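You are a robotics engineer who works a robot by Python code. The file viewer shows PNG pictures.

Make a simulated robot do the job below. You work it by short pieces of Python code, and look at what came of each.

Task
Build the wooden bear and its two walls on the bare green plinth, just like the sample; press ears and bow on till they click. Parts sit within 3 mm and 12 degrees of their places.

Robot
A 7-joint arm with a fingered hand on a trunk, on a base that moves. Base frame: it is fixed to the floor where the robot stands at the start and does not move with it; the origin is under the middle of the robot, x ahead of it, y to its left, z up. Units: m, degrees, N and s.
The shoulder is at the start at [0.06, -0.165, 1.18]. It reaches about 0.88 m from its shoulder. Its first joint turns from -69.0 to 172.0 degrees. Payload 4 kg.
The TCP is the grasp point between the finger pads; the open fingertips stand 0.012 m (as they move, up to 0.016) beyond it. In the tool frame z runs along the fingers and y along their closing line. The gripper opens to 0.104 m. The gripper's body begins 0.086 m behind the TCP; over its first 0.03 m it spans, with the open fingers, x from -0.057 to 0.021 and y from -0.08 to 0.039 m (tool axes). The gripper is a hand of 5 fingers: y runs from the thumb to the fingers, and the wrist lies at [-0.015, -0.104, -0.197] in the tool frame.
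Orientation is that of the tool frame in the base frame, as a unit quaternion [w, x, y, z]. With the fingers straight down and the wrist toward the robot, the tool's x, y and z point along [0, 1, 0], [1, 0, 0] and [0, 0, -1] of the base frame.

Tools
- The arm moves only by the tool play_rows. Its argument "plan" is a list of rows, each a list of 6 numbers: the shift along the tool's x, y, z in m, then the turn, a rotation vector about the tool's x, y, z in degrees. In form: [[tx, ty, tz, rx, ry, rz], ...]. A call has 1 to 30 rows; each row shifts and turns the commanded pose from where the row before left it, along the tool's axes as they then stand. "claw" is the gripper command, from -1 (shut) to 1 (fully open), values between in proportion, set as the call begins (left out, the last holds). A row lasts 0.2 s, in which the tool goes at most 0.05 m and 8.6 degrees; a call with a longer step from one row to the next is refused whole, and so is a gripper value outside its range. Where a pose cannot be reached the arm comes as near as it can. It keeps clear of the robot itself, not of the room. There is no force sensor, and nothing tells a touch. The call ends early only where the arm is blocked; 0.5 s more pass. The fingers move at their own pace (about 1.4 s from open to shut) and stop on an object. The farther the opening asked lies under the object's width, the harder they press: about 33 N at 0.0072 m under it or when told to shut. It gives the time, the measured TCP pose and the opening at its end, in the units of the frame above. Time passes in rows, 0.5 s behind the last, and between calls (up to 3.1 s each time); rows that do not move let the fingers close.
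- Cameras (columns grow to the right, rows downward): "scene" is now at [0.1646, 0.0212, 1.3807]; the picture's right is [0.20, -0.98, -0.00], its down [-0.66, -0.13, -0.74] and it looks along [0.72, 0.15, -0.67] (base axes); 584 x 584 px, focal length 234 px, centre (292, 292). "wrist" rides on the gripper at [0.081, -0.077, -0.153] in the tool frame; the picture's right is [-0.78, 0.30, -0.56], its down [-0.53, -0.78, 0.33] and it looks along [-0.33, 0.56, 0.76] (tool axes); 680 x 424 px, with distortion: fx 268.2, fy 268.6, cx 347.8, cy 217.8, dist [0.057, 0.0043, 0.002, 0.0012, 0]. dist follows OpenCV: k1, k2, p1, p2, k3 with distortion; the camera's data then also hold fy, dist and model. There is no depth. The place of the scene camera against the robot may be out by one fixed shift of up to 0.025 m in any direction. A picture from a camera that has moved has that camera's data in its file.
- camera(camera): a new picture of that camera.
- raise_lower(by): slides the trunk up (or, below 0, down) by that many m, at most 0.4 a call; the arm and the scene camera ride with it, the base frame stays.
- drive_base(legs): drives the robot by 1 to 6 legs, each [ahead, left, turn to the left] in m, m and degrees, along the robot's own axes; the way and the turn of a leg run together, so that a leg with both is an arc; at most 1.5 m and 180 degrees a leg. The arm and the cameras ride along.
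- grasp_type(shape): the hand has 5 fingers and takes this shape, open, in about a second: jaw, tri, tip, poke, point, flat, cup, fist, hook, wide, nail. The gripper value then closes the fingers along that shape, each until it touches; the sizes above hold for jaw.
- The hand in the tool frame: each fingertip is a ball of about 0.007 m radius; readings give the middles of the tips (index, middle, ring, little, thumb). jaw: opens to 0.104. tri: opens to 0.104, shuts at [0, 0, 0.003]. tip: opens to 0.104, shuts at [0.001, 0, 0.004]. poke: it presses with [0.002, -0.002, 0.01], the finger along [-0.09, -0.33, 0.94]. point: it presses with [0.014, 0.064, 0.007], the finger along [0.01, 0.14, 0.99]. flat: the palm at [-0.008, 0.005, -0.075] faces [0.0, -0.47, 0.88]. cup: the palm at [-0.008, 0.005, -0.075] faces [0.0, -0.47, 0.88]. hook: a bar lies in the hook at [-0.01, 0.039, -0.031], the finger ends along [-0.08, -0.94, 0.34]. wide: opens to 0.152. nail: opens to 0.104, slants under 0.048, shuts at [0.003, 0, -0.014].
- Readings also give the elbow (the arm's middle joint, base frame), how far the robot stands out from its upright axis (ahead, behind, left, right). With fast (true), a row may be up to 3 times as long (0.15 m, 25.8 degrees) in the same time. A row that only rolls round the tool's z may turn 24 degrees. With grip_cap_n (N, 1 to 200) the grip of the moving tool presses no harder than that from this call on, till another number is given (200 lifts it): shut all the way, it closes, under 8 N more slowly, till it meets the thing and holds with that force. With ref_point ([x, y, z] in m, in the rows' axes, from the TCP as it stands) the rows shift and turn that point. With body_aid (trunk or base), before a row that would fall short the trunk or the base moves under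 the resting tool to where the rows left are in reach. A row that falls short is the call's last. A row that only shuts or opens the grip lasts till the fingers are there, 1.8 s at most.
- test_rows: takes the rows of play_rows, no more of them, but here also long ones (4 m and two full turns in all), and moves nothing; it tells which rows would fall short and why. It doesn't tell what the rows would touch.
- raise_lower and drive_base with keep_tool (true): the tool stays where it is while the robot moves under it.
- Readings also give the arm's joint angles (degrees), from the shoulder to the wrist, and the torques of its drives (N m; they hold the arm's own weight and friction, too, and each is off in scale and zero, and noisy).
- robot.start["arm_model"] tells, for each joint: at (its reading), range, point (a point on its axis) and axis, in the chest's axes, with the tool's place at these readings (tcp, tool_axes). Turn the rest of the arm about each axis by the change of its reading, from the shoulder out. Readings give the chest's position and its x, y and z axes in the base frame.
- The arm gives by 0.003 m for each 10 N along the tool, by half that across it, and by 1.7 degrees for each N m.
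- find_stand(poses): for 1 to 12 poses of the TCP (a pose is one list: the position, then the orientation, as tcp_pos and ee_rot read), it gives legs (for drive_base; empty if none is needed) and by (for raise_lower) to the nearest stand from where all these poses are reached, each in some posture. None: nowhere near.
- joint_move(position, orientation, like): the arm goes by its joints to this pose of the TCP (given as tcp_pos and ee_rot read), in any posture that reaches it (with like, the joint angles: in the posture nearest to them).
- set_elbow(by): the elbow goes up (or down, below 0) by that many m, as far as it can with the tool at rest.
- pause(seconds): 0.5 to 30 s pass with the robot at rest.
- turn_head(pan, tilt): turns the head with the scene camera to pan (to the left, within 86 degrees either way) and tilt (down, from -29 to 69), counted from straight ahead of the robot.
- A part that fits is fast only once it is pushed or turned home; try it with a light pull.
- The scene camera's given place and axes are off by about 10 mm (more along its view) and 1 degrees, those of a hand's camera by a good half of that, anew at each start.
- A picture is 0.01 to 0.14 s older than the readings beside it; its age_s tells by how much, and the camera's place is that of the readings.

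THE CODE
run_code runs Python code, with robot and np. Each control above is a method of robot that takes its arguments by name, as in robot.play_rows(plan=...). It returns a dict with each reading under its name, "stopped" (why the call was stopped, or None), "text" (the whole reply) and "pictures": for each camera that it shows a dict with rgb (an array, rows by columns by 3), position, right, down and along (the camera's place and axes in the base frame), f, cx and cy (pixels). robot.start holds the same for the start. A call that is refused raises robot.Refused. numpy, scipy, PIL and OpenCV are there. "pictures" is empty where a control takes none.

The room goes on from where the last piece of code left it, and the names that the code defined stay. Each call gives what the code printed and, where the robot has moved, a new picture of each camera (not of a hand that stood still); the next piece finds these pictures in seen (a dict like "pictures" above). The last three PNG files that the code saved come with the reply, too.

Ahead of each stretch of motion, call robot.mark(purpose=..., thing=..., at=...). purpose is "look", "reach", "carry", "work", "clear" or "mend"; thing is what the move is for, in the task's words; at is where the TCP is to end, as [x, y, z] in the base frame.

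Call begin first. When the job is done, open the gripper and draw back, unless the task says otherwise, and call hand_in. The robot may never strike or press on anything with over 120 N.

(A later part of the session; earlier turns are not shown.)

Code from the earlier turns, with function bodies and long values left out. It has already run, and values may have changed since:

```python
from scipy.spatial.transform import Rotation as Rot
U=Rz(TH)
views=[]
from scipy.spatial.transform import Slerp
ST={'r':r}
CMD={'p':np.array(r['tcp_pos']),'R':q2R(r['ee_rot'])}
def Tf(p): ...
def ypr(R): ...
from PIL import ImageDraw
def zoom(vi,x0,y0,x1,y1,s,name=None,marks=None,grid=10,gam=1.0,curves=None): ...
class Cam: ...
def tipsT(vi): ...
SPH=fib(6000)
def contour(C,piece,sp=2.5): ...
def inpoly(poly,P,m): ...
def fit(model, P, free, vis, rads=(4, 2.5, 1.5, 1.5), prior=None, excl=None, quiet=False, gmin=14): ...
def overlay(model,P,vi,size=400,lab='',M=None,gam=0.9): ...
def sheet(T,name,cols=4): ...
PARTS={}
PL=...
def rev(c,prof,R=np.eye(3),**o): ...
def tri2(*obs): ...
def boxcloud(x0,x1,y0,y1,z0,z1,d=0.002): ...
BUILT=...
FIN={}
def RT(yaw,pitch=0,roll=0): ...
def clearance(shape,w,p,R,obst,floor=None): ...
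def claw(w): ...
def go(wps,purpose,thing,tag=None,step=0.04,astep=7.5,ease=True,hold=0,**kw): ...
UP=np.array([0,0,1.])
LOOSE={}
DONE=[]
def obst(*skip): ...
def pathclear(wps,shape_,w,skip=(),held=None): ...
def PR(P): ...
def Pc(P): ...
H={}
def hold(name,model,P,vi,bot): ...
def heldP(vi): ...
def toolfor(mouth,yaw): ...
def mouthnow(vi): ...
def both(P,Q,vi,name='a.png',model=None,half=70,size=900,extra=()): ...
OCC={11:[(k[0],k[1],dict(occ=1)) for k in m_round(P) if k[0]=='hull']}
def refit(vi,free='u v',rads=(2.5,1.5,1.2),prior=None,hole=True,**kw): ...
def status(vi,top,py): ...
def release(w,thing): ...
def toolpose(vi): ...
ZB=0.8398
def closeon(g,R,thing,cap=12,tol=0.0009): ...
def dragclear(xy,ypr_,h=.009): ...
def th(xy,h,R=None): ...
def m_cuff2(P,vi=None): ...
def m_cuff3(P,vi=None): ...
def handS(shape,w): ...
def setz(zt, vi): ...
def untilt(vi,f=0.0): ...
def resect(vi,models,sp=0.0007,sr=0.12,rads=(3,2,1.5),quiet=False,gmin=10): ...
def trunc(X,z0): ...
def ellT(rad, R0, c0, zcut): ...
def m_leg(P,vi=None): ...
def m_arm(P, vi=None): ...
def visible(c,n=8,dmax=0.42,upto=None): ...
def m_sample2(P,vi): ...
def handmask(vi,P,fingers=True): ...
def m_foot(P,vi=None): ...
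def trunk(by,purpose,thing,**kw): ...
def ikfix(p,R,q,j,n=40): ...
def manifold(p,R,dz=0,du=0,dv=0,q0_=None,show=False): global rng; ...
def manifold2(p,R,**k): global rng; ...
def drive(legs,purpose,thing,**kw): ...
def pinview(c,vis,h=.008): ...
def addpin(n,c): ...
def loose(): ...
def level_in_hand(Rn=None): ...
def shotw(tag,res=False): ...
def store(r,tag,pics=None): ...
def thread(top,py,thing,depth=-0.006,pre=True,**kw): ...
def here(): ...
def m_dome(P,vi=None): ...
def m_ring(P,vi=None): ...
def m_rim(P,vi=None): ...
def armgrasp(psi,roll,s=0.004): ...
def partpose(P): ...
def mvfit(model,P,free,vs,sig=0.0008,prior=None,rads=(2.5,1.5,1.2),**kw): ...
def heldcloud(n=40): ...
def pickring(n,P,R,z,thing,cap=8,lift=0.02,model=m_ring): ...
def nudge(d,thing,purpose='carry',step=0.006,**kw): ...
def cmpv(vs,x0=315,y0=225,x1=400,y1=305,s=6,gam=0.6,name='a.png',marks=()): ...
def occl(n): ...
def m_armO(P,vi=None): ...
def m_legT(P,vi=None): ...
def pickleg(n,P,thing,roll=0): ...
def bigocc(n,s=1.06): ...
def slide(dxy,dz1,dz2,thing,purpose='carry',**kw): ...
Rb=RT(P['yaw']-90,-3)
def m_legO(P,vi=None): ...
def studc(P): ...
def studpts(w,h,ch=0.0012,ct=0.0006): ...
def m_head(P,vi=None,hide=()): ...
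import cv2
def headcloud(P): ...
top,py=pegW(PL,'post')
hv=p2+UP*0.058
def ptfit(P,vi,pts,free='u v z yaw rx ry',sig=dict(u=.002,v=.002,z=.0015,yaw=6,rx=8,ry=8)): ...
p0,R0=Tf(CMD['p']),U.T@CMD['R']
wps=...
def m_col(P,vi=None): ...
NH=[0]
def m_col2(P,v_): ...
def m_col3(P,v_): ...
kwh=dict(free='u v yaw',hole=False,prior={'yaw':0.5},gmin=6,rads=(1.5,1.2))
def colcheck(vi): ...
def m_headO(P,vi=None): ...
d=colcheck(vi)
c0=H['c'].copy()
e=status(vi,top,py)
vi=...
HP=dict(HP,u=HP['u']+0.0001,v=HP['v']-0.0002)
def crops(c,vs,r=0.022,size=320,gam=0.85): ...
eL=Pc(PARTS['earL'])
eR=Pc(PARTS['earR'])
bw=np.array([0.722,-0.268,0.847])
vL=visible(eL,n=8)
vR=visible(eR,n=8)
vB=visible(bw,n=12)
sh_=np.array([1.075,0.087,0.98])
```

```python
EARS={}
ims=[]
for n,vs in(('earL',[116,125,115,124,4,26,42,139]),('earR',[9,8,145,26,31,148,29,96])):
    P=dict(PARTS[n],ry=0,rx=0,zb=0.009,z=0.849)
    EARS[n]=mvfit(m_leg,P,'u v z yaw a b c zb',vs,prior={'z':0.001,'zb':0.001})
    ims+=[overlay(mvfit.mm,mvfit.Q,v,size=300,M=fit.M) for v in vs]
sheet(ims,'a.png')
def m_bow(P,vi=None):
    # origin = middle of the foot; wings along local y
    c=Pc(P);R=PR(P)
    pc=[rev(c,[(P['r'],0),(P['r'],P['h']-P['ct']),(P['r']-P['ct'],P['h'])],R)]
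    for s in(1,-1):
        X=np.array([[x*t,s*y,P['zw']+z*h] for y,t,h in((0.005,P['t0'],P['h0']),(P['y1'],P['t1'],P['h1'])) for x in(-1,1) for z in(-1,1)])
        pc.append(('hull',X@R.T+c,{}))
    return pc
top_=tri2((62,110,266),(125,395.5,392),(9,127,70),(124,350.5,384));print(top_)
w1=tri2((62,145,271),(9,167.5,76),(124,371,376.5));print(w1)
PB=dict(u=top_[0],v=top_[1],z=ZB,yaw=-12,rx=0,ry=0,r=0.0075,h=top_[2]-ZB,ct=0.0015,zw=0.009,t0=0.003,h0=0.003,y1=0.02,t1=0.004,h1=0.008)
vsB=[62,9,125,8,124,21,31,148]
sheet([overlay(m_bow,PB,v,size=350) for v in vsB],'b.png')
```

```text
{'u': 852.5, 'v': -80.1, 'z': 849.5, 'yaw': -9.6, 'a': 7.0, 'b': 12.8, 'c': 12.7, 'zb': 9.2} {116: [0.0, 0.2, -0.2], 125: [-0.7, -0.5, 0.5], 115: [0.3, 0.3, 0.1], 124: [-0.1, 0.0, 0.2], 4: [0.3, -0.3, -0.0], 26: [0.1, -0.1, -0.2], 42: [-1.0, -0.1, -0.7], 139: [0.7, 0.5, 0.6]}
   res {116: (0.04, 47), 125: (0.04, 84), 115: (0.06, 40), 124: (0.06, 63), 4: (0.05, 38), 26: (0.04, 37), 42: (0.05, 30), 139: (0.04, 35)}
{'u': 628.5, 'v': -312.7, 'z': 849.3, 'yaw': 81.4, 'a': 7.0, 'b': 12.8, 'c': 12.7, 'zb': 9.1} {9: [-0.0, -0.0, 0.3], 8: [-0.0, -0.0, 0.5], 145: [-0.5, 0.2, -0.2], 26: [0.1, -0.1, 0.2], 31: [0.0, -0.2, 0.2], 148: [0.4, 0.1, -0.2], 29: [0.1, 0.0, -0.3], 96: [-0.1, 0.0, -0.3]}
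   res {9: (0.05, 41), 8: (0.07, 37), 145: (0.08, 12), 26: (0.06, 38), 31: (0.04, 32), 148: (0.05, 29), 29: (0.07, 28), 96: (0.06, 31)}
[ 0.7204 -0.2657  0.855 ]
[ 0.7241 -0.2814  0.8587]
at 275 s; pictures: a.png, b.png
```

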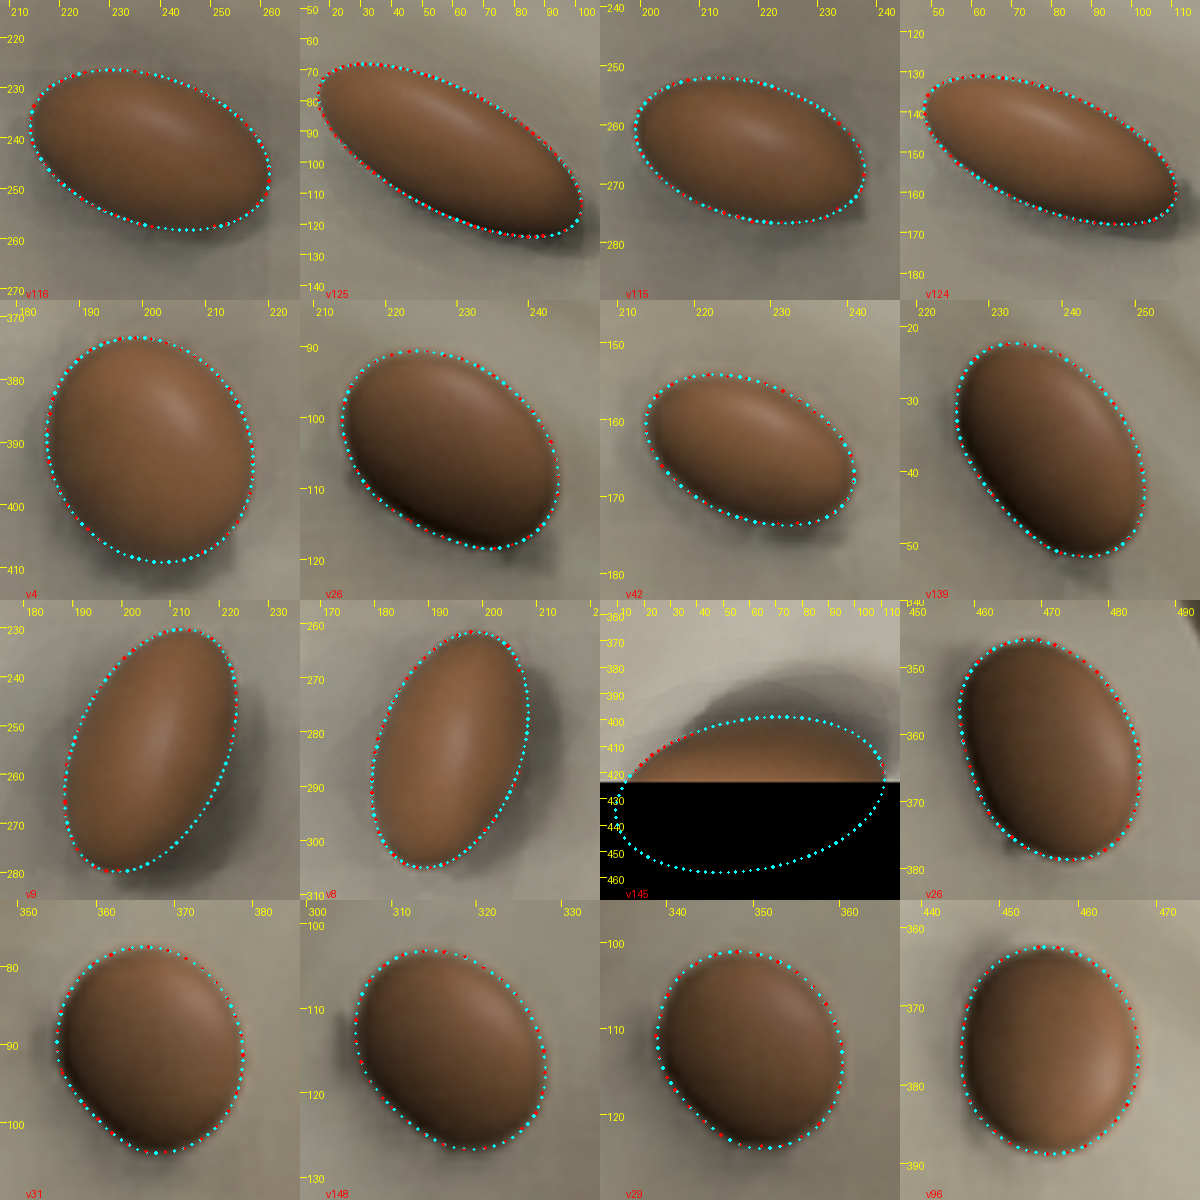

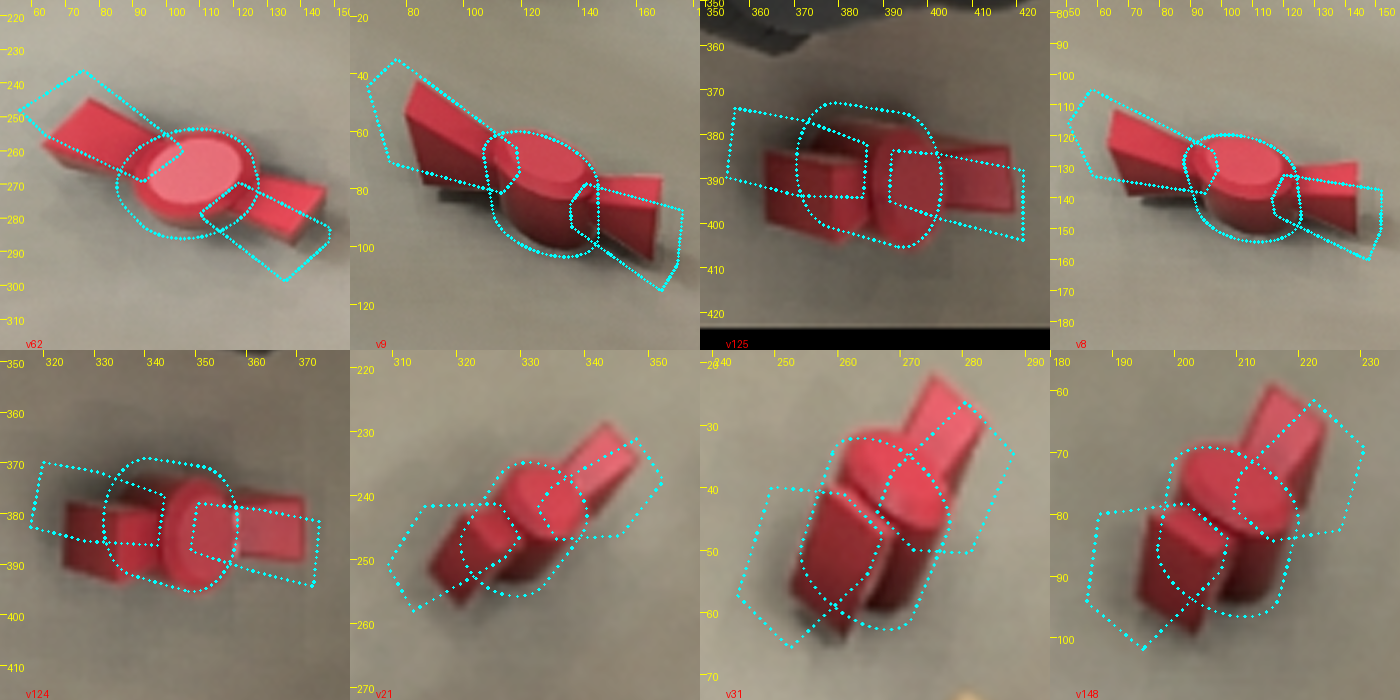

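```python
for n in EARS: PARTS[n]=dict(EARS[n],a=.007,b=.0128,c=.0127,z=0.8493,zb=0.0094)
def m_bow(P,vi=None):
    c=Pc(P);R=PR(P)
    pc=[rev(c,[(P['r']-P['cb'],0),(P['r'],P['cb']),(P['r'],P['h']-P['ct']),(P['r']-P['ct'],P['h'])],R)]
    for s in(1,-1):
        X=np.array([[x*t,s*y,P['zw']+z*h] for y,t,h in((0.0065,P['t0'],P['h0']),(P['y1'],P['t1'],P['h1'])) for x in(-1,1) for z in(-1,1)])
        pc.append(('hull',X@R.T+c,{}))
    # an edge counts only where it is on the outline of the whole bow
    if vi is not None:
        C=Cam(vi);hs=[cv2.convexHull(C(p[1]).astype(np.float32))[:,0].astype(float) for p in pc]
        mk=lambda k:(lambda X,p,C:~np.any([inpoly(h,p,1.0) for j,h in enumerate(hs) if j!=k],axis=0))
        pc=[(p[0],p[1],dict(top=1,keep=mk(k))) for k,p in enumerate(pc)]
    return pc
PB=dict(PB,yaw=0,y1=0.016,zw=0.011,h1=0.0075,h0=0.003,t0=0.0033,t1=0.004,r=0.007,cb=0.0015,z=0.8398,h=0.0152)
PB=mvfit(m_bow,PB,'u v yaw r h ct cb zw t0 h0 y1 t1 h1',vsB,rads=(3,2,1.5,1.2),prior={k:0.0015 for k in 'r h ct cb zw t0 h0 y1 t1 h1'.split()})
sheet([overlay(mvfit.mm,mvfit.Q,v,size=350,M=fit.M) for v in vsB],'b.png')
sheet(crops(np.array([1.075,0.087,1.0]),[4,55,71,3,2,5],r=0.05,size=450),'a.png')
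```

```text
{'u': 720.3, 'v': -266.1, 'yaw': 0.1, 'r': 6.6, 'h': 16.2, 'ct': 0.7, 'cb': 1.6, 'zw': 11.3, 't0': 3.2, 'h0': 3.0, 'y1': 15.8, 't1': 3.8, 'h1': 7.9} {62: [0.7, -0.3, 0.2], 9: [-0.3, -0.1, 0.2], 125: [-0.6, 0.5, 0.1], 8: [-0.0, -0.0, -0.1], 124: [-0.6, 0.7, 0.2], 21: [0.4, -0.2, -0.4], 31: [0.1, -0.3, 0.3], 148: [0.3, -0.1, -0.3]}
   res {62: (0.16, 75), 9: (0.2, 102), 125: (0.1, 55), 8: (0.15, 87), 124: (0.19, 45), 21: (0.15, 34), 31: (0.11, 42), 148: (0.13, 43)}
at 275 s; pictures: b.png, a.png
```

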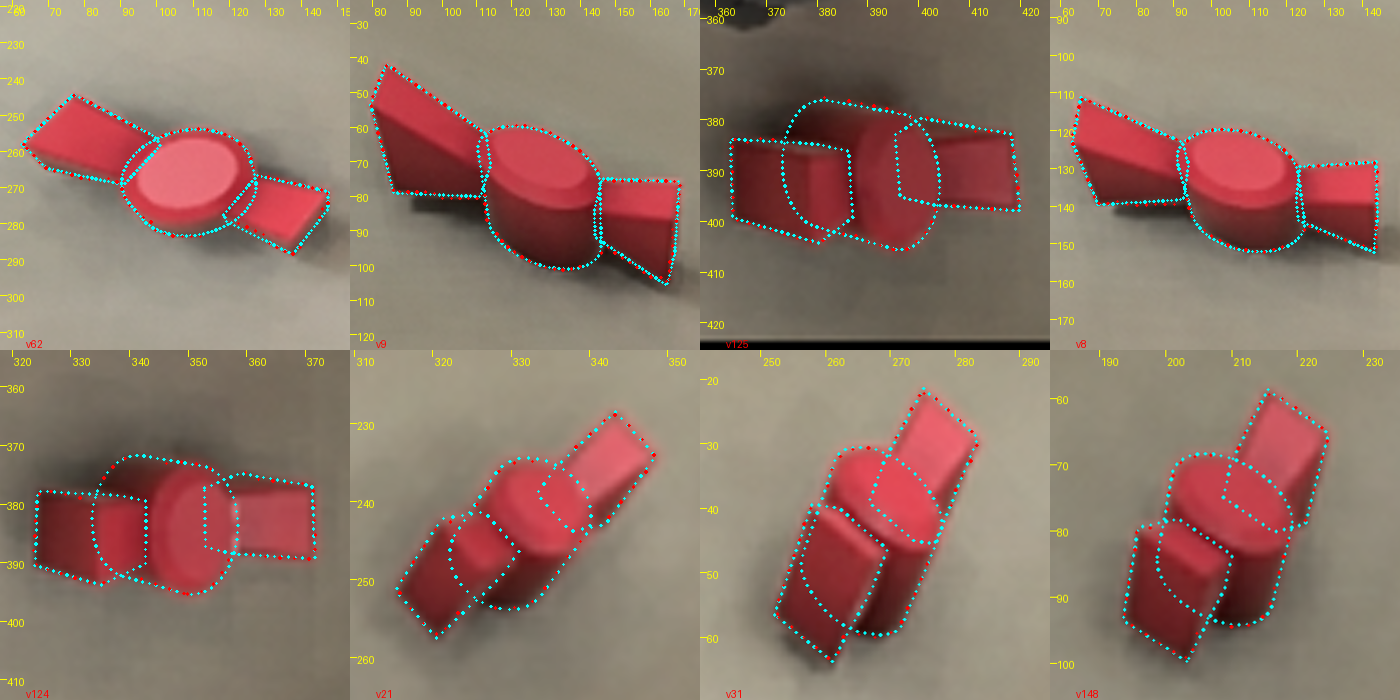

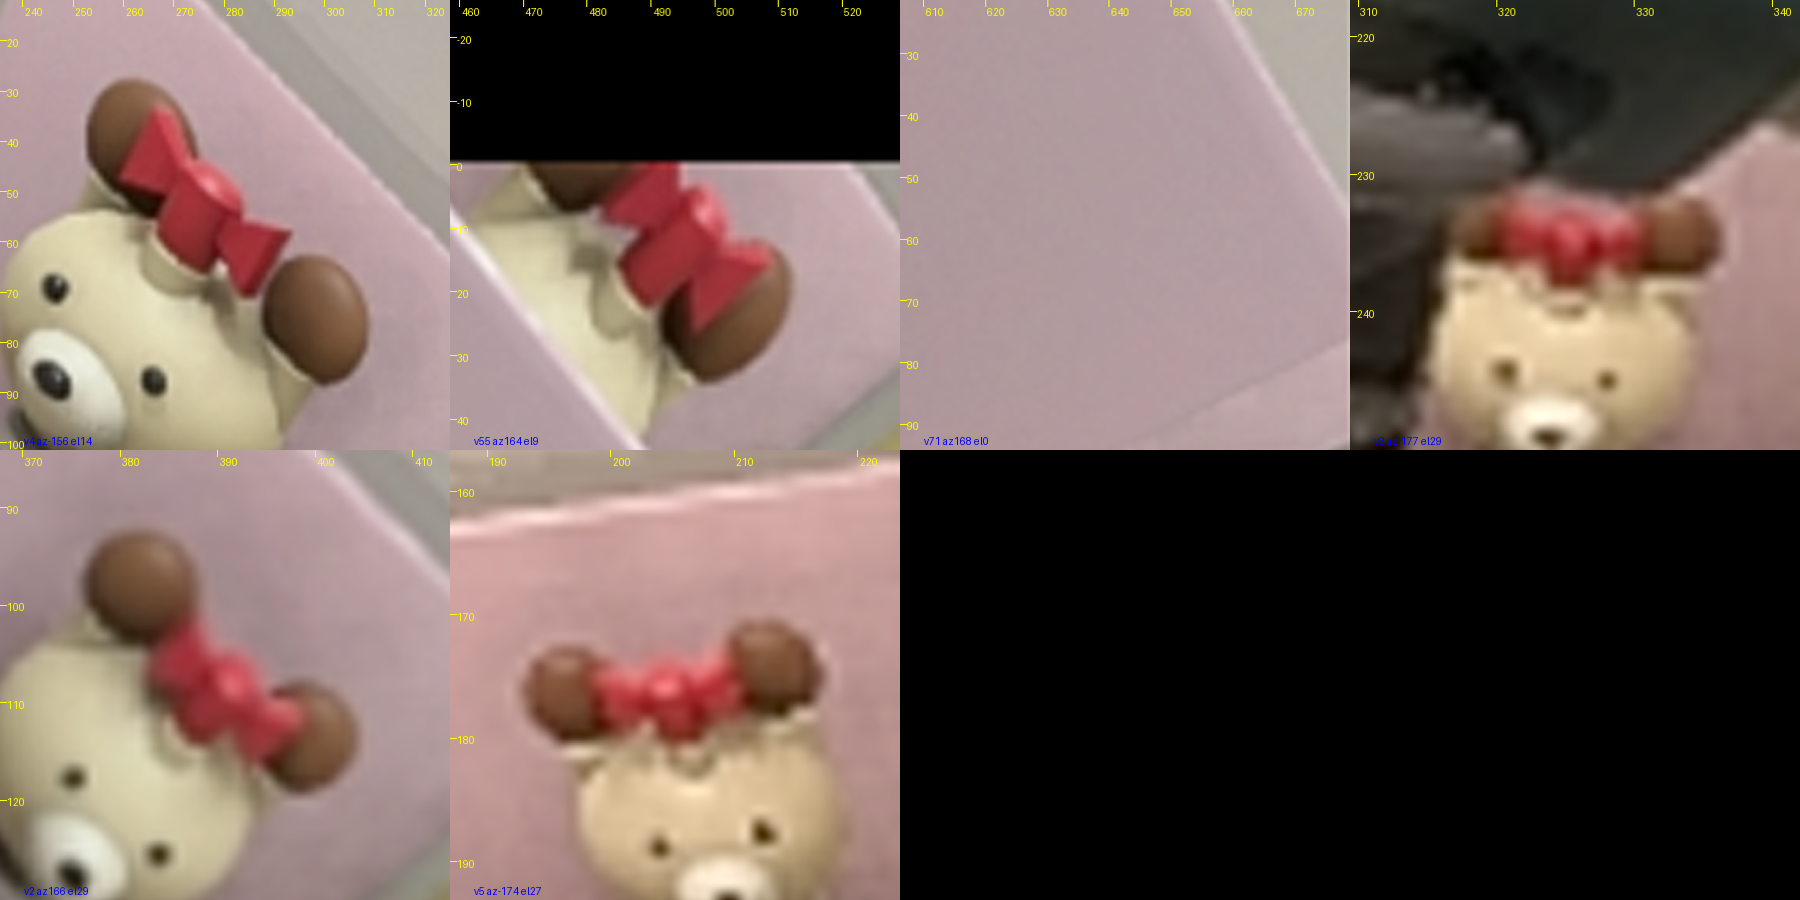

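```python
PARTS['bow']=dict(PB)
def studW(k,P=None):
    P=P or HP;return Pc(P)+PR(P)@studc(P)[k]
BUILT['headtop']=np.concatenate([q[1] for q in m_head(HP)[1:]])
for k in 'LR':
    p_=studW(k)+UP*(0.0094+0.003);print(k,studW(k),manifold(p_,RT(0)),manifold(p_+UP*.03,RT(0)),clearance('tri',0.03,p_,RT(0),obst('earL','earR','post')))
p_=studW('B')+UP*0.014;print(manifold(p_,RT(-90)),manifold(p_,RT(0)))
P=PARTS['earR'];Rb=RT(P['yaw']-180);p0,R0=Tf(CMD['p']),U.T@CMD['R']
hv=np.array([P['u'],P['v'],0.897])
wps=[(p0+[0,0,0.045],R0),(np.array([0.627,-0.19,1.04]),RT(-88,3)),(np.array([0.628,-0.295,0.97]),RT(-96,1)),(hv,Rb)]
assert pathclear(wps,'tri',0.086,['post'])>0.003
vi=go(wps,'reach','right ear',step=0.04)
P=fit(m_leg,P,'u v yaw',[vi],gmin=8)
overlay(m_leg,P,vi,size=400,M=fit.M).save('a.png')
```

```text
Traceback (most recent call last):
  File "code180", line 6, in <module>
    p_=studW(k)+UP*(0.0094+0.003);print(k,studW(k),manifold(p_,RT(0)),manifold(p_+UP*.03,RT(0)),clearance('tri',0.03,p_,RT(0),obst('earL','earR','post')))
                                                                                                                              ~~~~^^^^^^^^^^^^^^^^^^^^^^
  File "code22", line 36, in obst
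    def obst(*skip): return {k:v for k,v in {**BUILT,**loose(),**{n:FIN[n] for n in DONE if n in FIN}}.items() if k not in skip}
                                                       ~~~~~^^
  File "code75", line 4, in loose
    _loose()
    ~~~~~~^^
  File "code22", line 29, in loose
    else: LOOSE[n]=(S2*[P['a'],P['b'],P['c']])@Rxyz(P['yaw'],P.get('rx',0)).T+c
                        ~^^^^^
KeyError: 'a'
at 275 s; pictures: none, as the robot has not moved
```

```python
def densify(X,n=6):
    from scipy.spatial import ConvexHull
    h=ConvexHull(X);out=[X]
    for s in h.simplices:
        a,b,c_=X[s];m=max(1,int(max(np.linalg.norm(a-b),np.linalg.norm(a-c_),np.linalg.norm(b-c_))/0.002))
        out.append(np.array([a+(b-a)*i/m+(c_-a)*j/m for i in range(m+1) for j in range(m+1-i)]))
    Y=np.concatenate(out);return Y[np.unique(np.round(Y/0.0012).astype(int),axis=0,return_index=True)[1]]
def bowcloud(P): return np.concatenate([densify(p[1]) for p in m_bow(P)])
WALLC={k:LOOSE[k] for k in('pwall','ywall')}
LC={'bow':bowcloud(PARTS['bow']),'earL':m_leg(PARTS['earL'])[0][1][::4],'earR':m_leg(PARTS['earR'])[0][1][::4],**WALLC}
def loose(): return {k:v for k,v in LC.items() if k not in DONE}
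for k in 'LR':
    p_=studW(k)+UP*(0.0094+0.003);print(k,studW(k),manifold(p_,RT(0)),manifold(p_+UP*.03,RT(0)),clearance('tri',0.03,p_,RT(0),obst('earL','earR','post')))
p_=studW('B')+UP*0.014;print(manifold(p_,RT(-90)),manifold(p_,RT(0)))
P=PARTS['earR'];Rb=RT(P['yaw']-180);p0,R0=Tf(CMD['p']),U.T@CMD['R']
hv=np.array([P['u'],P['v'],0.897])
wps=[(p0+[0,0,0.045],R0),(np.array([0.627,-0.19,1.04]),RT(-88,3)),(np.array([0.628,-0.295,0.97]),RT(-96,1)),(hv,Rb)]
assert pathclear(wps,'tri',0.086,['post'])>0.003
vi=go(wps,'reach','right ear',step=0.04)
P=fit(m_leg,P,'u v yaw',[vi],gmin=8)
overlay(m_leg,P,vi,size=400,M=fit.M).save('a.png')
```

```text
Traceback (most recent call last):
  File "code181", line 9, in <module>
    WALLC={k:LOOSE[k] for k in('pwall','ywall')}
             ~~~~~^^^
KeyError: 'pwall'
at 275 s; pictures: none, as the robot has not moved
```

```python
WALLC={'pwall':boxcloud(0.888,0.902,0.095,0.276,0.84,1.018),'ywall':boxcloud(0.885,0.905,-0.492,-0.383,0.84,1.018)}
LC={'bow':bowcloud(PARTS['bow']),'earL':m_leg(PARTS['earL'])[0][1][::4],'earR':m_leg(PARTS['earR'])[0][1][::4],**WALLC}
def loose(): return {k:v for k,v in LC.items() if k not in DONE}
for k in 'LR':
    p_=studW(k)+UP*(0.0094+0.003);print(k,studW(k),manifold(p_,RT(0)),manifold(p_+UP*.03,RT(0)),clearance('tri',0.03,p_,RT(0),obst('earL','earR','post')))
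p_=studW('B')+UP*0.014;print(manifold(p_,RT(-90)),manifold(p_,RT(0)))
P=PARTS['earR'];Rb=RT(P['yaw']-180);p0,R0=Tf(CMD['p']),U.T@CMD['R']
hv=np.array([P['u'],P['v'],0.897])
wps=[(p0+[0,0,0.045],R0),(np.array([0.627,-0.19,1.04]),RT(-88,3)),(np.array([0.628,-0.295,0.97]),RT(-96,1)),(hv,Rb)]
assert pathclear(wps,'tri',0.086,['post'])>0.003
vi=go(wps,'reach','right ear',step=0.04)
P=fit(m_leg,P,'u v yaw',[vi],gmin=8)
overlay(m_leg,P,vi,size=400,M=fit.M).save('a.png')
```

```text
L [ 0.6355 -0.0968  1.0054] (np.float64(21.1), (4, array([  60.,   50.,  -59.,  123., -136.,   90., -118.]))) (np.float64(20.9), (4, array([  67.,   51.,  -62.,  123., -131.,   91., -117.]))) (np.float64(0.007697646943678825), 'head')
R [ 0.635  -0.1461  1.0054] (np.float64(20.8), (4, array([  57.,   58.,  -55.,  123., -132.,   84., -123.]))) (np.float64(20.7), (4, array([  64.,   59.,  -58.,  123., -128.,   86., -122.]))) (np.float64(0.007900205367523696), 'head')
(np.float64(18.2), (6, array([ 116.,   26., -127.,  104.,  -85.,   97.,  -21.]))) (np.float64(17.3), (4, array([  61.,   56.,  -60.,  127., -133.,   87., -117.])))
clearance (np.float64(0.0055), 'head', array([ 0.626, -0.124,  0.987]))
t 277.9 w 0.0865 q [98.4, 49.8, -125.9, 96.5, -108.9, 91.5, -30.8]
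v173    pose [ 0.63   -0.3135  0.8992] [-98.4   0.3   0.2] err mm [ 1.6 -0.8  2.2] K 0.23 DV [0. 0. 0.]
  u=629.0(0.2) v=-311.8(0.2) yaw=83.0(1.9) | med px {173: (0.07, 27)}
at 278 s; pictures: scene, wrist, a.png
```

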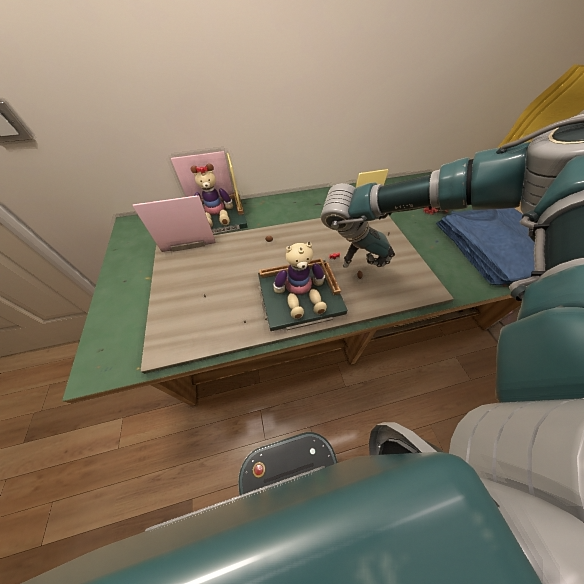

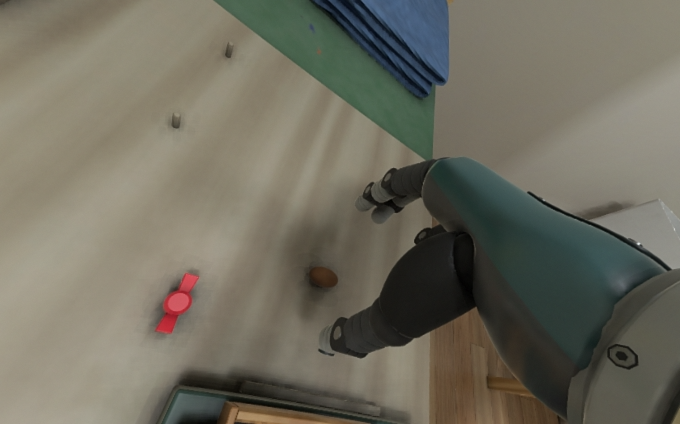

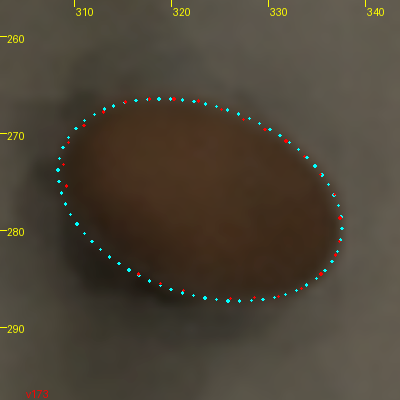

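```python
def eardown(n,P,R,thing):
    c=(Pc(P)*0.4+Pc(PARTS[n])*0.6);g=np.array([c[0],c[1],0.8490])-R@np.array([-0.0002,-0.0007,0.0037])
    vi=go([(g,R)],'reach',thing,step=0.012,claw=claw(0.028))
    P=fit(m_leg,dict(PARTS[n]),'u v yaw',[vi],gmin=6,prior={'yaw':0.7});p,Rr=toolpose(vi);e=Rr.T@(Pc(P)-p);print('part in tool',(e*1000).round(1),ST['r']['fingertips'])
    overlay(m_leg,P,vi,size=400,M=fit.M,gam=0.6).save('a.png');return vi,P,e
vi,P,e=eardown('earR',P,Rb,'right ear')
```

```text
t 279.3 w 0.029 q [92.5, 47.5, -126.4, 92.4, -110.8, 87.2, -28.9]
v174    pose [ 0.6296 -0.316   0.8531] [-99.    0.2   0.1] err mm [ 0.8 -2.9  0.4] K 0.49 DV [0. 0. 0.]
  u=629.0(0.2) v=-313.2(0.1) yaw=78.1(1.1) | med px {174: (0.13, 37)}
part in tool [-1.  -2.7  3.8] [[0.0089, 0.0204, 0.0038], [-0.01, 0.0206, 0.0044], [-0.0249, -0.0066, -0.055], [-0.0358, -0.0077, -0.0626], [0.001, -0.0221, 0.0023]]
at 279 s; pictures: scene, wrist, a.png
```

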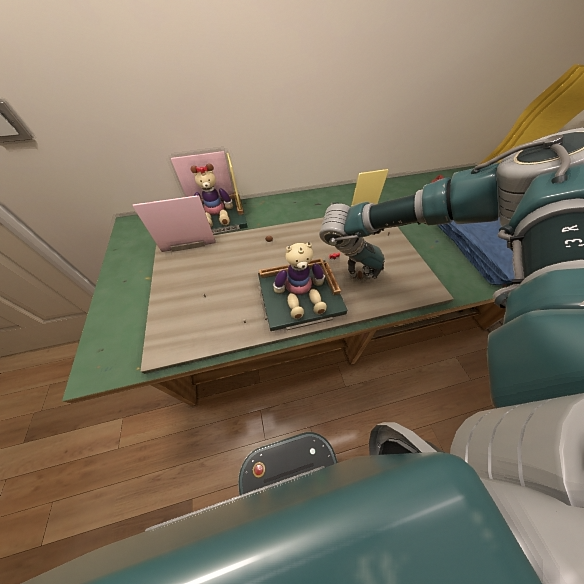

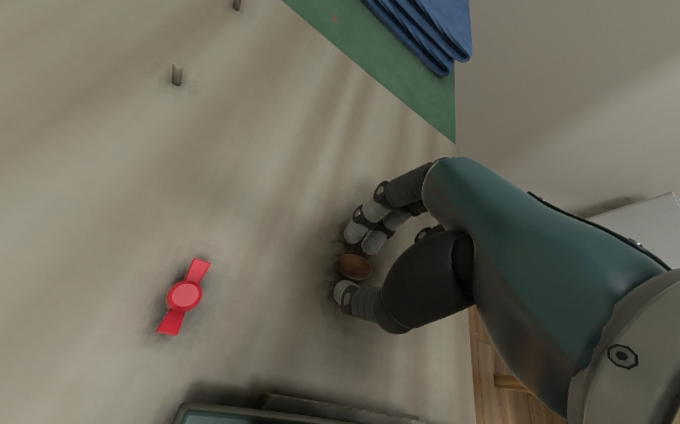

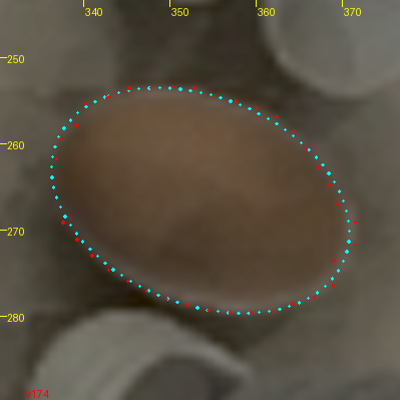

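```python
p0,R0=Tf(CMD['p']),U.T@CMD['R']
vi=go([(p0+R0@[-0.0005,-0.0021,0],R0)],'reach','right ear',ease=False)
P=fit(m_leg,dict(PARTS['earR']),'u v',[vi],gmin=6);p,Rr=toolpose(vi);e=Rr.T@(Pc(P)-p);print('part in tool',(e*1000).round(1))
def earlift(n,P,thing,cap=7):
    vi=closeon(Tf(CMD['p']),U.T@CMD['R'],thing,cap=cap)
    P=fit(m_leg,P,'u v yaw',[vi],gmin=6,prior={'yaw':2});hold(n,m_leg,P,vi,[0,0,-P['zb']])
    overlay(m_leg,P,vi,size=450,M=fit.M,gam=0.6).save('a.png')
    p0,R0=Tf(CMD['p']),U.T@CMD['R']
    vi=go([(p0+UP*0.022,R0)],'carry',thing,step=0.008,ease=False)
    P=refit(vi,'u v z yaw ry',hole=False,prior={'z':0.0005,'ry':2,'yaw':2},gmin=6)
    overlay(m_leg,P,vi,size=450,M=fit.M,gam=0.6).save('b.png');print(ST['r']['fingertips'],ST['r']['width']);return vi,P
if abs(e[1])<0.0015: vi,P=earlift('earR',P,'right ear')
```

```text
t 279.9 w 0.0294 q [92.5, 47.3, -126.3, 92.5, -110.7, 87.4, -28.6]
v175    pose [ 0.6293 -0.3126  0.8529] [-99.    0.3   0.1] err mm [ 0.3 -0.2  0. ] K 0.43 DV [0. 0. 0.]
  u=629.2(0.3) v=-312.3(0.1) | med px {175: (0.19, 35)}
part in tool [-0.2 -0.3  3.6]
   corr mm 0.0
t 281.5 w 0.0106 q [92.5, 47.3, -126.3, 92.4, -110.6, 87.4, -28.6]
[0.0092, 0.0085, 0.0038] [-0.009, 0.0116, 0.0035] [-0.0001, -0.0126, 0.0014]
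v176    pose [ 0.6293 -0.3128  0.8528] [-99.    0.2   0.1] err mm [ 0.2 -0.4 -0. ] K 0 DV [0. 0. 0.]
  u=628.4(0.3) v=-311.7(0.2) yaw=82.0(1.8) | med px {176: (0.11, 24)}
   in hand: origin [-1.1 -1.1  3.5] mouth [-1.1 -1.1 12.9]
t 282.6 w 0.01 q [94.9, 48.6, -125.7, 94.5, -109.9, 89.6, -29.5]
v177    pose [ 0.6286 -0.3127  0.8737] [-98.9   0.3   0.1] err mm [-0.6 -0.3 -1.2] K 0.31 DV [0. 0. 0.]
  u=627.0(0.4) v=-312.0(0.3) z=870.0(0.5) yaw=83.2(1.4) ry=0.0(2.0) | med px {177: (0.11, 24)}
   slip mm [-0.7  -0.42 -0.16] deg [np.float64(0.0), np.float64(-0.0), np.float64(1.1)]
   in hand: origin [-1.7 -0.5  3.7] mouth [-1.7 -0.6 13.1]
[[0.0092, 0.0085, 0.0038], [-0.009, 0.0116, 0.0035], [-0.0247, -0.0067, -0.0655], [-0.0365, -0.0057, -0.0704], [-0.0001, -0.0126, 0.0014]] 0.01
at 283 s; pictures: scene, wrist, a.png, b.png
```

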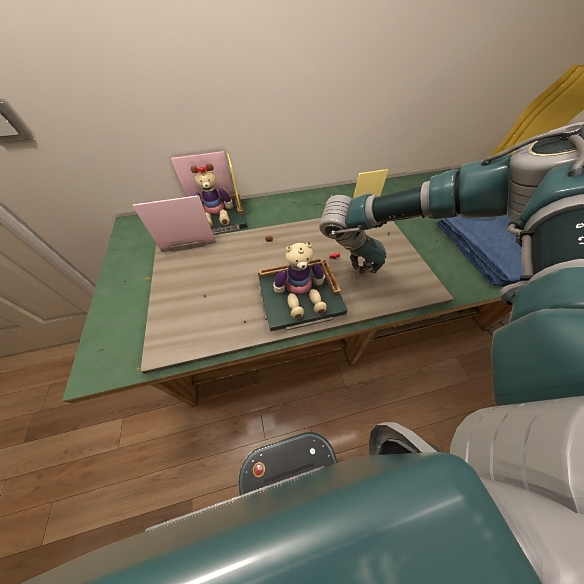

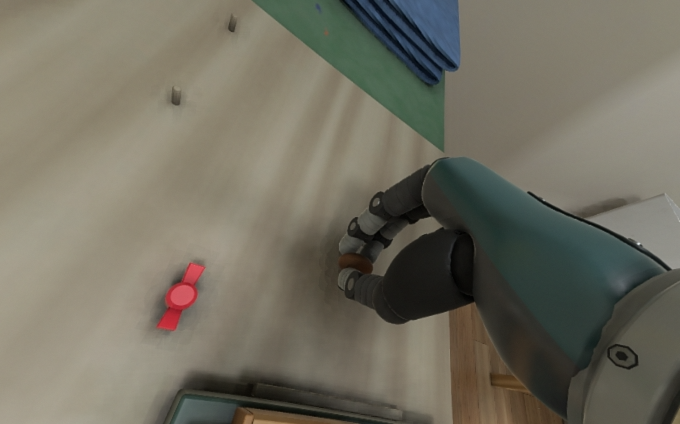

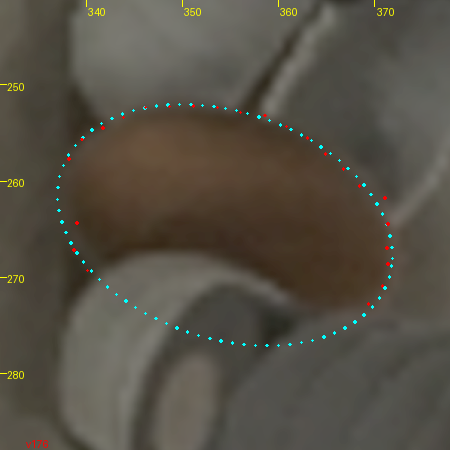

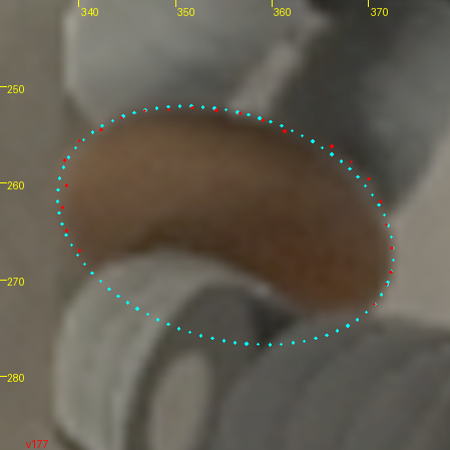

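```python
SH=0.006
top=studW('R')+UP*SH;py=HP['yaw']+180
ph,Rh=toolfor(top+UP*0.009,py);p0,R0=Tf(CMD['p']),U.T@CMD['R'];print(ph,ypr(U@Rh))
sl=Slerp([0,1],Rot.from_matrix(np.array([R0,Rh])))
wps=[(np.array([0.63,-0.30,0.95]),sl(0.25).as_matrix()),(np.array([0.633,-0.245,1.03]),sl(0.6).as_matrix()),(ph+[0,-0.02,0.018],sl(0.93).as_matrix()),(ph,Rh)]
assert pathclear(wps,'tri',0.012,['earR','post'],held=heldcloud())>0.004
def m_headR(P,vi,hide=()):
    pc=m_head(P,vi,hide);oc=[cv2.convexHull(Cam(vi)(k[1]).astype(np.float32))[:,0].astype(float) for k in OCC.get(vi,[])[:NH[0]]]
    out=[]
    for p_ in pc:
        o=dict(p_[2]);k0=o.get('keep',lambda X,p,C:np.ones(len(p),bool))
        o['keep']=(lambda k0:lambda X,p,C:k0(X,p,C)&~np.any([inpoly(h,p,2) for h in oc]+[np.zeros(len(p),bool)],axis=0))(k0);out.append((p_[0],p_[1],o))
    return out
vi=go(wps,'carry','right ear',step=0.035,astep=7)
kwe=dict(free='u v z yaw ry',hole=False,prior={'z':0.0003,'ry':2,'yaw':1.5},gmin=6,rads=(2,1.5,1.2))
P=refit(vi,**kwe);status(vi,top,py)
def earview(P,vi,name='a.png',half=45,model=m_leg,gam=0.7,HPx=None):
    C=Cam(vi);mk=[]
    for col,pcs in(('cyan',model(P,None)),('yellow',m_head(HPx or HP))):
        for pc in pcs:
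            if pc[2].get('occ'): continue
            i0,i1,f,N,_=contour(C,pc,2);mk.append((C(pc[1][i0]*(1-f[:,None])+pc[1][i1]*f[:,None]),col))
    c=C(Pc(P))[0]+[-12,8];zoom(vi,c[0]-half,c[1]-half*.8,c[0]+half,c[1]+half*.8,1000/2/half,name,marks=mk,gam=gam)
earview(P,vi);print(ST['r']['fingertips'],ST['r']['width'])
```

```text
[ 0.6356 -0.1444  1.0335] [-2.7564  0.2525  0.1166]
clearance (np.float64(0.0095), 'headtop', array([ 0.636, -0.144,  1.034]))
t 286.2 w 0.01 q [111.9, 58.8, -117.4, 124.2, -123.1, 64.5, -101.5]
v178    pose [ 0.637  -0.1439  1.0327] [-2.5  0.3  0.4] err mm [ 1.4  0.5 -0.8] K 0.51 DV [-0.4  0.3  0.4]
  u=636.2(0.2) v=-145.5(0.2) z=1029.0(0.3) yaw=179.6(1.0) ry=-0.1(1.5) | med px {178: (0.05, 25)}
   slip mm [-0.16  0.08  0.02] deg [np.float64(0.0), np.float64(-0.0), np.float64(-0.0)]
   in hand: origin [-1.6 -0.7  3.7] mouth [-1.6 -0.7 13.1]
>> mouth-target mm [1.28 0.65 8.23] tilt 0.3 -0.1 yaw err 0.2
[[0.0092, 0.0085, 0.0038], [-0.009, 0.0116, 0.0035], [-0.0249, -0.0051, -0.0655], [-0.0375, -0.0052, -0.0696], [-0.0001, -0.0126, 0.0014]] 0.01
at 286 s; pictures: scene, wrist, a.png
```

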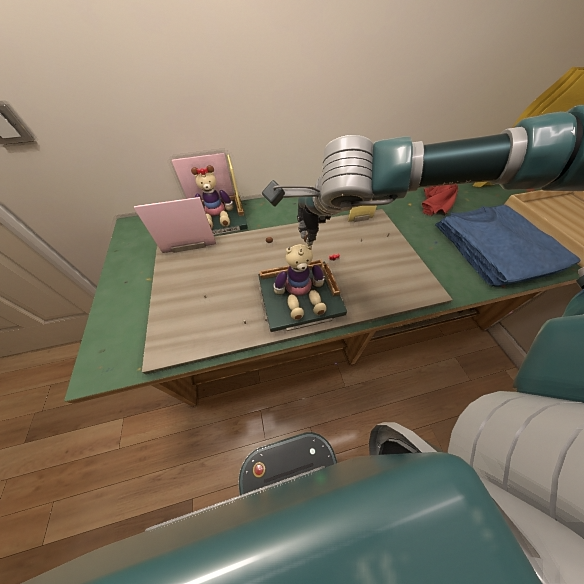

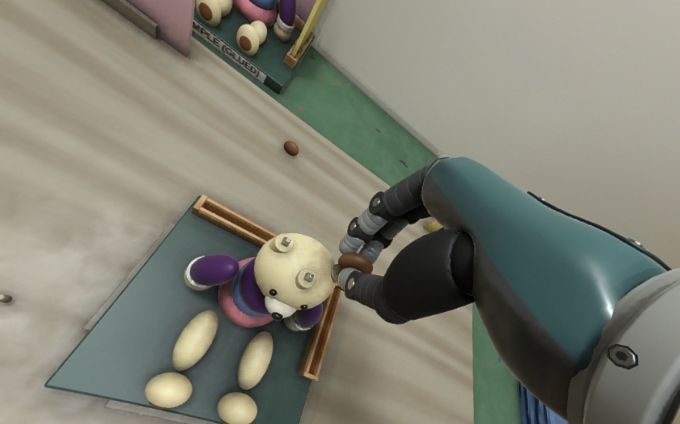

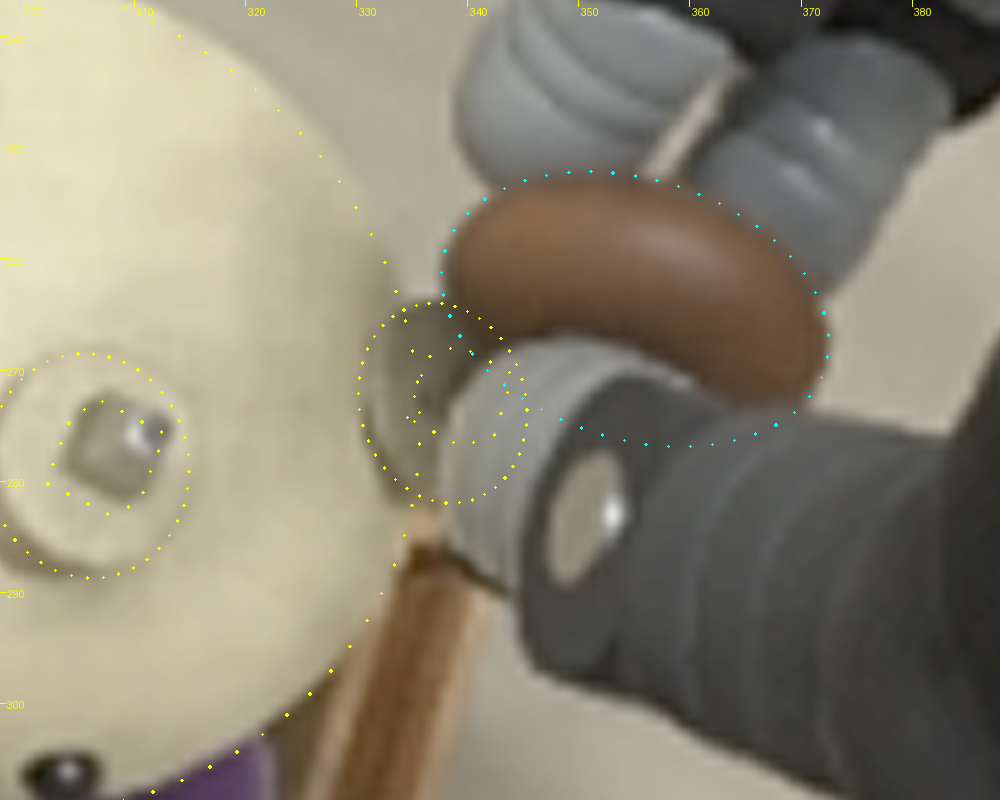

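```python
HID={'R'}
def m_headV(P,vi):
    pc=m_head(P,vi,hide=HID);C=Cam(vi);ft=tipsT(vi)
    oc=[cv2.convexHull(C(SPH[::8]*0.0105+t).astype(np.float32))[:,0].astype(float) for t in ft[[0,1,4]]]
    oc+=[cv2.convexHull(C(k[1]).astype(np.float32))[:,0].astype(float) for k in XOCC(vi)]
    out=[]
    for j,p_ in enumerate(pc):
        o=dict(p_[2]);k0=o.get('keep',lambda X,p,C:np.ones(len(p),bool))
        if j==0: k0=lambda X,p,C:np.ones(len(p),bool)
        o['keep']=(lambda k0:lambda X,p,C:k0(X,p,C)&~np.any([inpoly(h,p,1.5) for h in oc],axis=0))(k0);out.append((p_[0],p_[1],o))
    return out
PLACED=[]
def XOCC(vi): return (H['model'](heldP(vi),None) if H else [])+PLACED
def headfit(vi,free='u v z yaw',prior=None,P0=None):
    Q=fit(m_headV,P0 or HP,free,[vi],rads=(2.5,1.5,1.2),gmin=8,prior=prior or {'z':0.0005,'yaw':1.5});return Q
Q=headfit(vi);print(((Pc(Q)-Pc(HP))*1000).round(2),((studW('R',Q)-studW('R'))*1000).round(2))
overlay(m_headV,Q,vi,size=800,M=fit.M).save('a.png')
Q2=fit(m_headV,Q,'u v z yaw a b ex ey bx sw sh rb',[vi],rads=(1.5,1.2),gmin=8,prior={'z':0.0004,'yaw':1.5,'a':.0003,'b':.0003,'ex':.0004,'ey':.0003,'bx':.0004,'sw':.0005,'sh':.001,'rb':.0003});print(((studW('R',Q2)-studW('R'))*1000).round(2))
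```

```text
u=631.4(0.1) v=-122.0(0.1) z=980.4(0.3) yaw=-1.0(0.2) | med px {178: (0.2, 142)}
[ 1.14 -0.63 -0.39] [ 0.99 -0.66 -0.39]
  u=631.3(0.2) v=-121.8(0.1) z=980.4(0.4) yaw=-1.1(0.3) a=29.3(0.1) b=33.9(0.1) ex=4.9(0.2) ey=24.5(0.1) bx=-12.1(0.1) sw=4.6(0.1) sh=6.4(0.4) rb=6.7(0.1) | med px {178: (0.12, 143)}
[ 0.78 -0.4  -0.43]
at 286 s; pictures: a.png
```

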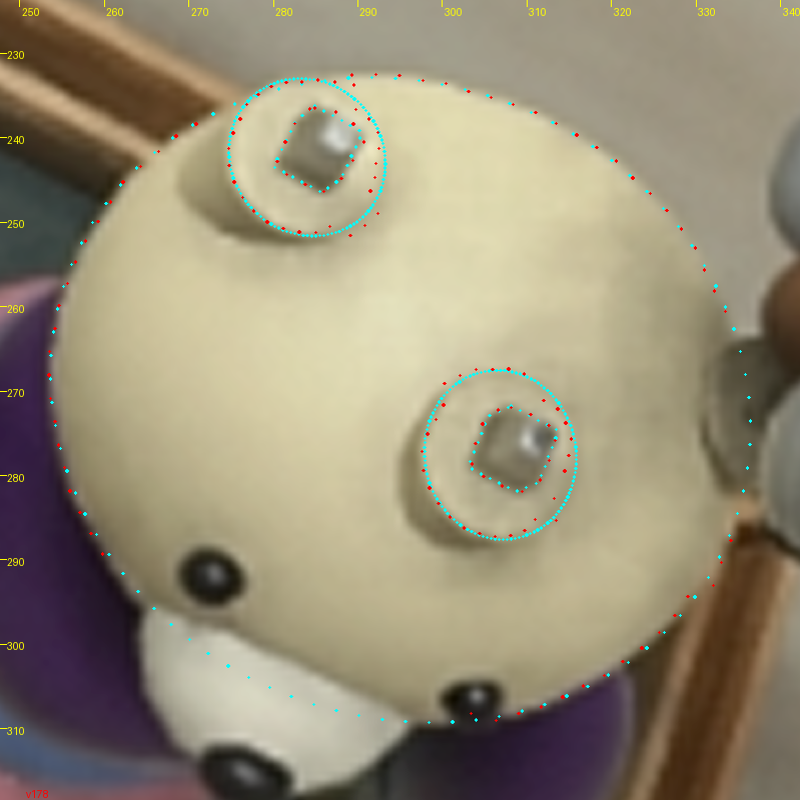

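```python
HP.update(a=0.0292,b=0.034,sh=0.0062,rb=0.00675,sw=0.0046,ex=0.00495,ey=0.02455,bx=-0.012,yaw=-0.9);SH=0.0062
def rel(vi,k):
    Q=headfit(vi);m,Pm=mouthnow(vi);e=m-(studW(k,Q)+UP*SH);rel.Q=Q
    print('>> mouth-stud top mm',(e*1000).round(2),'head seen off by',((Pc(Q)-Pc(HP))*1000).round(1),'yaw err',round((Pm['yaw']-Q['yaw']+45)%90-45,1),'tilt',round(Pm['rx'],1),round(Pm['ry'],1));return e
e=rel(vi,'R')
vi=nudge([-e[0]*0.8,-e[1]*0.8,0.0025-e[2]],'right ear',**kwe);e=rel(vi,'R')
earview(heldP(vi),vi,HPx=rel.Q)
```

```text
u=631.3(0.1) v=-121.9(0.1) z=980.4(0.2) yaw=-1.1(0.2) | med px {178: (0.15, 142)}
>> mouth-stud top mm [0.48 1.1  8.42] head seen off by [ 1.  -0.5 -0.4] yaw err 0.7 tilt 0.3 -0.1
t 286.9 w 0.01 q [112.5, 59.2, -117.5, 124.3, -122.5, 64.6, -101.9]
v179    pose [ 0.635  -0.1454  1.027 ] [-2.6  0.4  0.5] err mm [-0.9 -0.3 -0.2] K 0.73 DV [0.1 0.6 0.5]
  u=634.4(0.2) v=-147.0(0.2) z=1023.3(0.3) yaw=179.4(1.1) ry=-0.2(1.5) | med px {179: (0.06, 25)}
   slip mm [ 0.1  -0.03 -0.01] deg [np.float64(0.0), np.float64(-0.1), np.float64(-0.0)]
   in hand: origin [-1.6 -0.6  3.7] mouth [-1.7 -0.6 13.1]
  u=629.9(0.1) v=-121.7(0.1) z=979.9(0.2) yaw=-1.2(0.2) | med px {179: (0.15, 141)}
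>> mouth-stud top mm [ 0.05 -0.58  3.18] head seen off by [-0.4 -0.3 -0.9] yaw err 0.6 tilt 0.3 -0.2
at 287 s; pictures: scene, wrist, a.png
```

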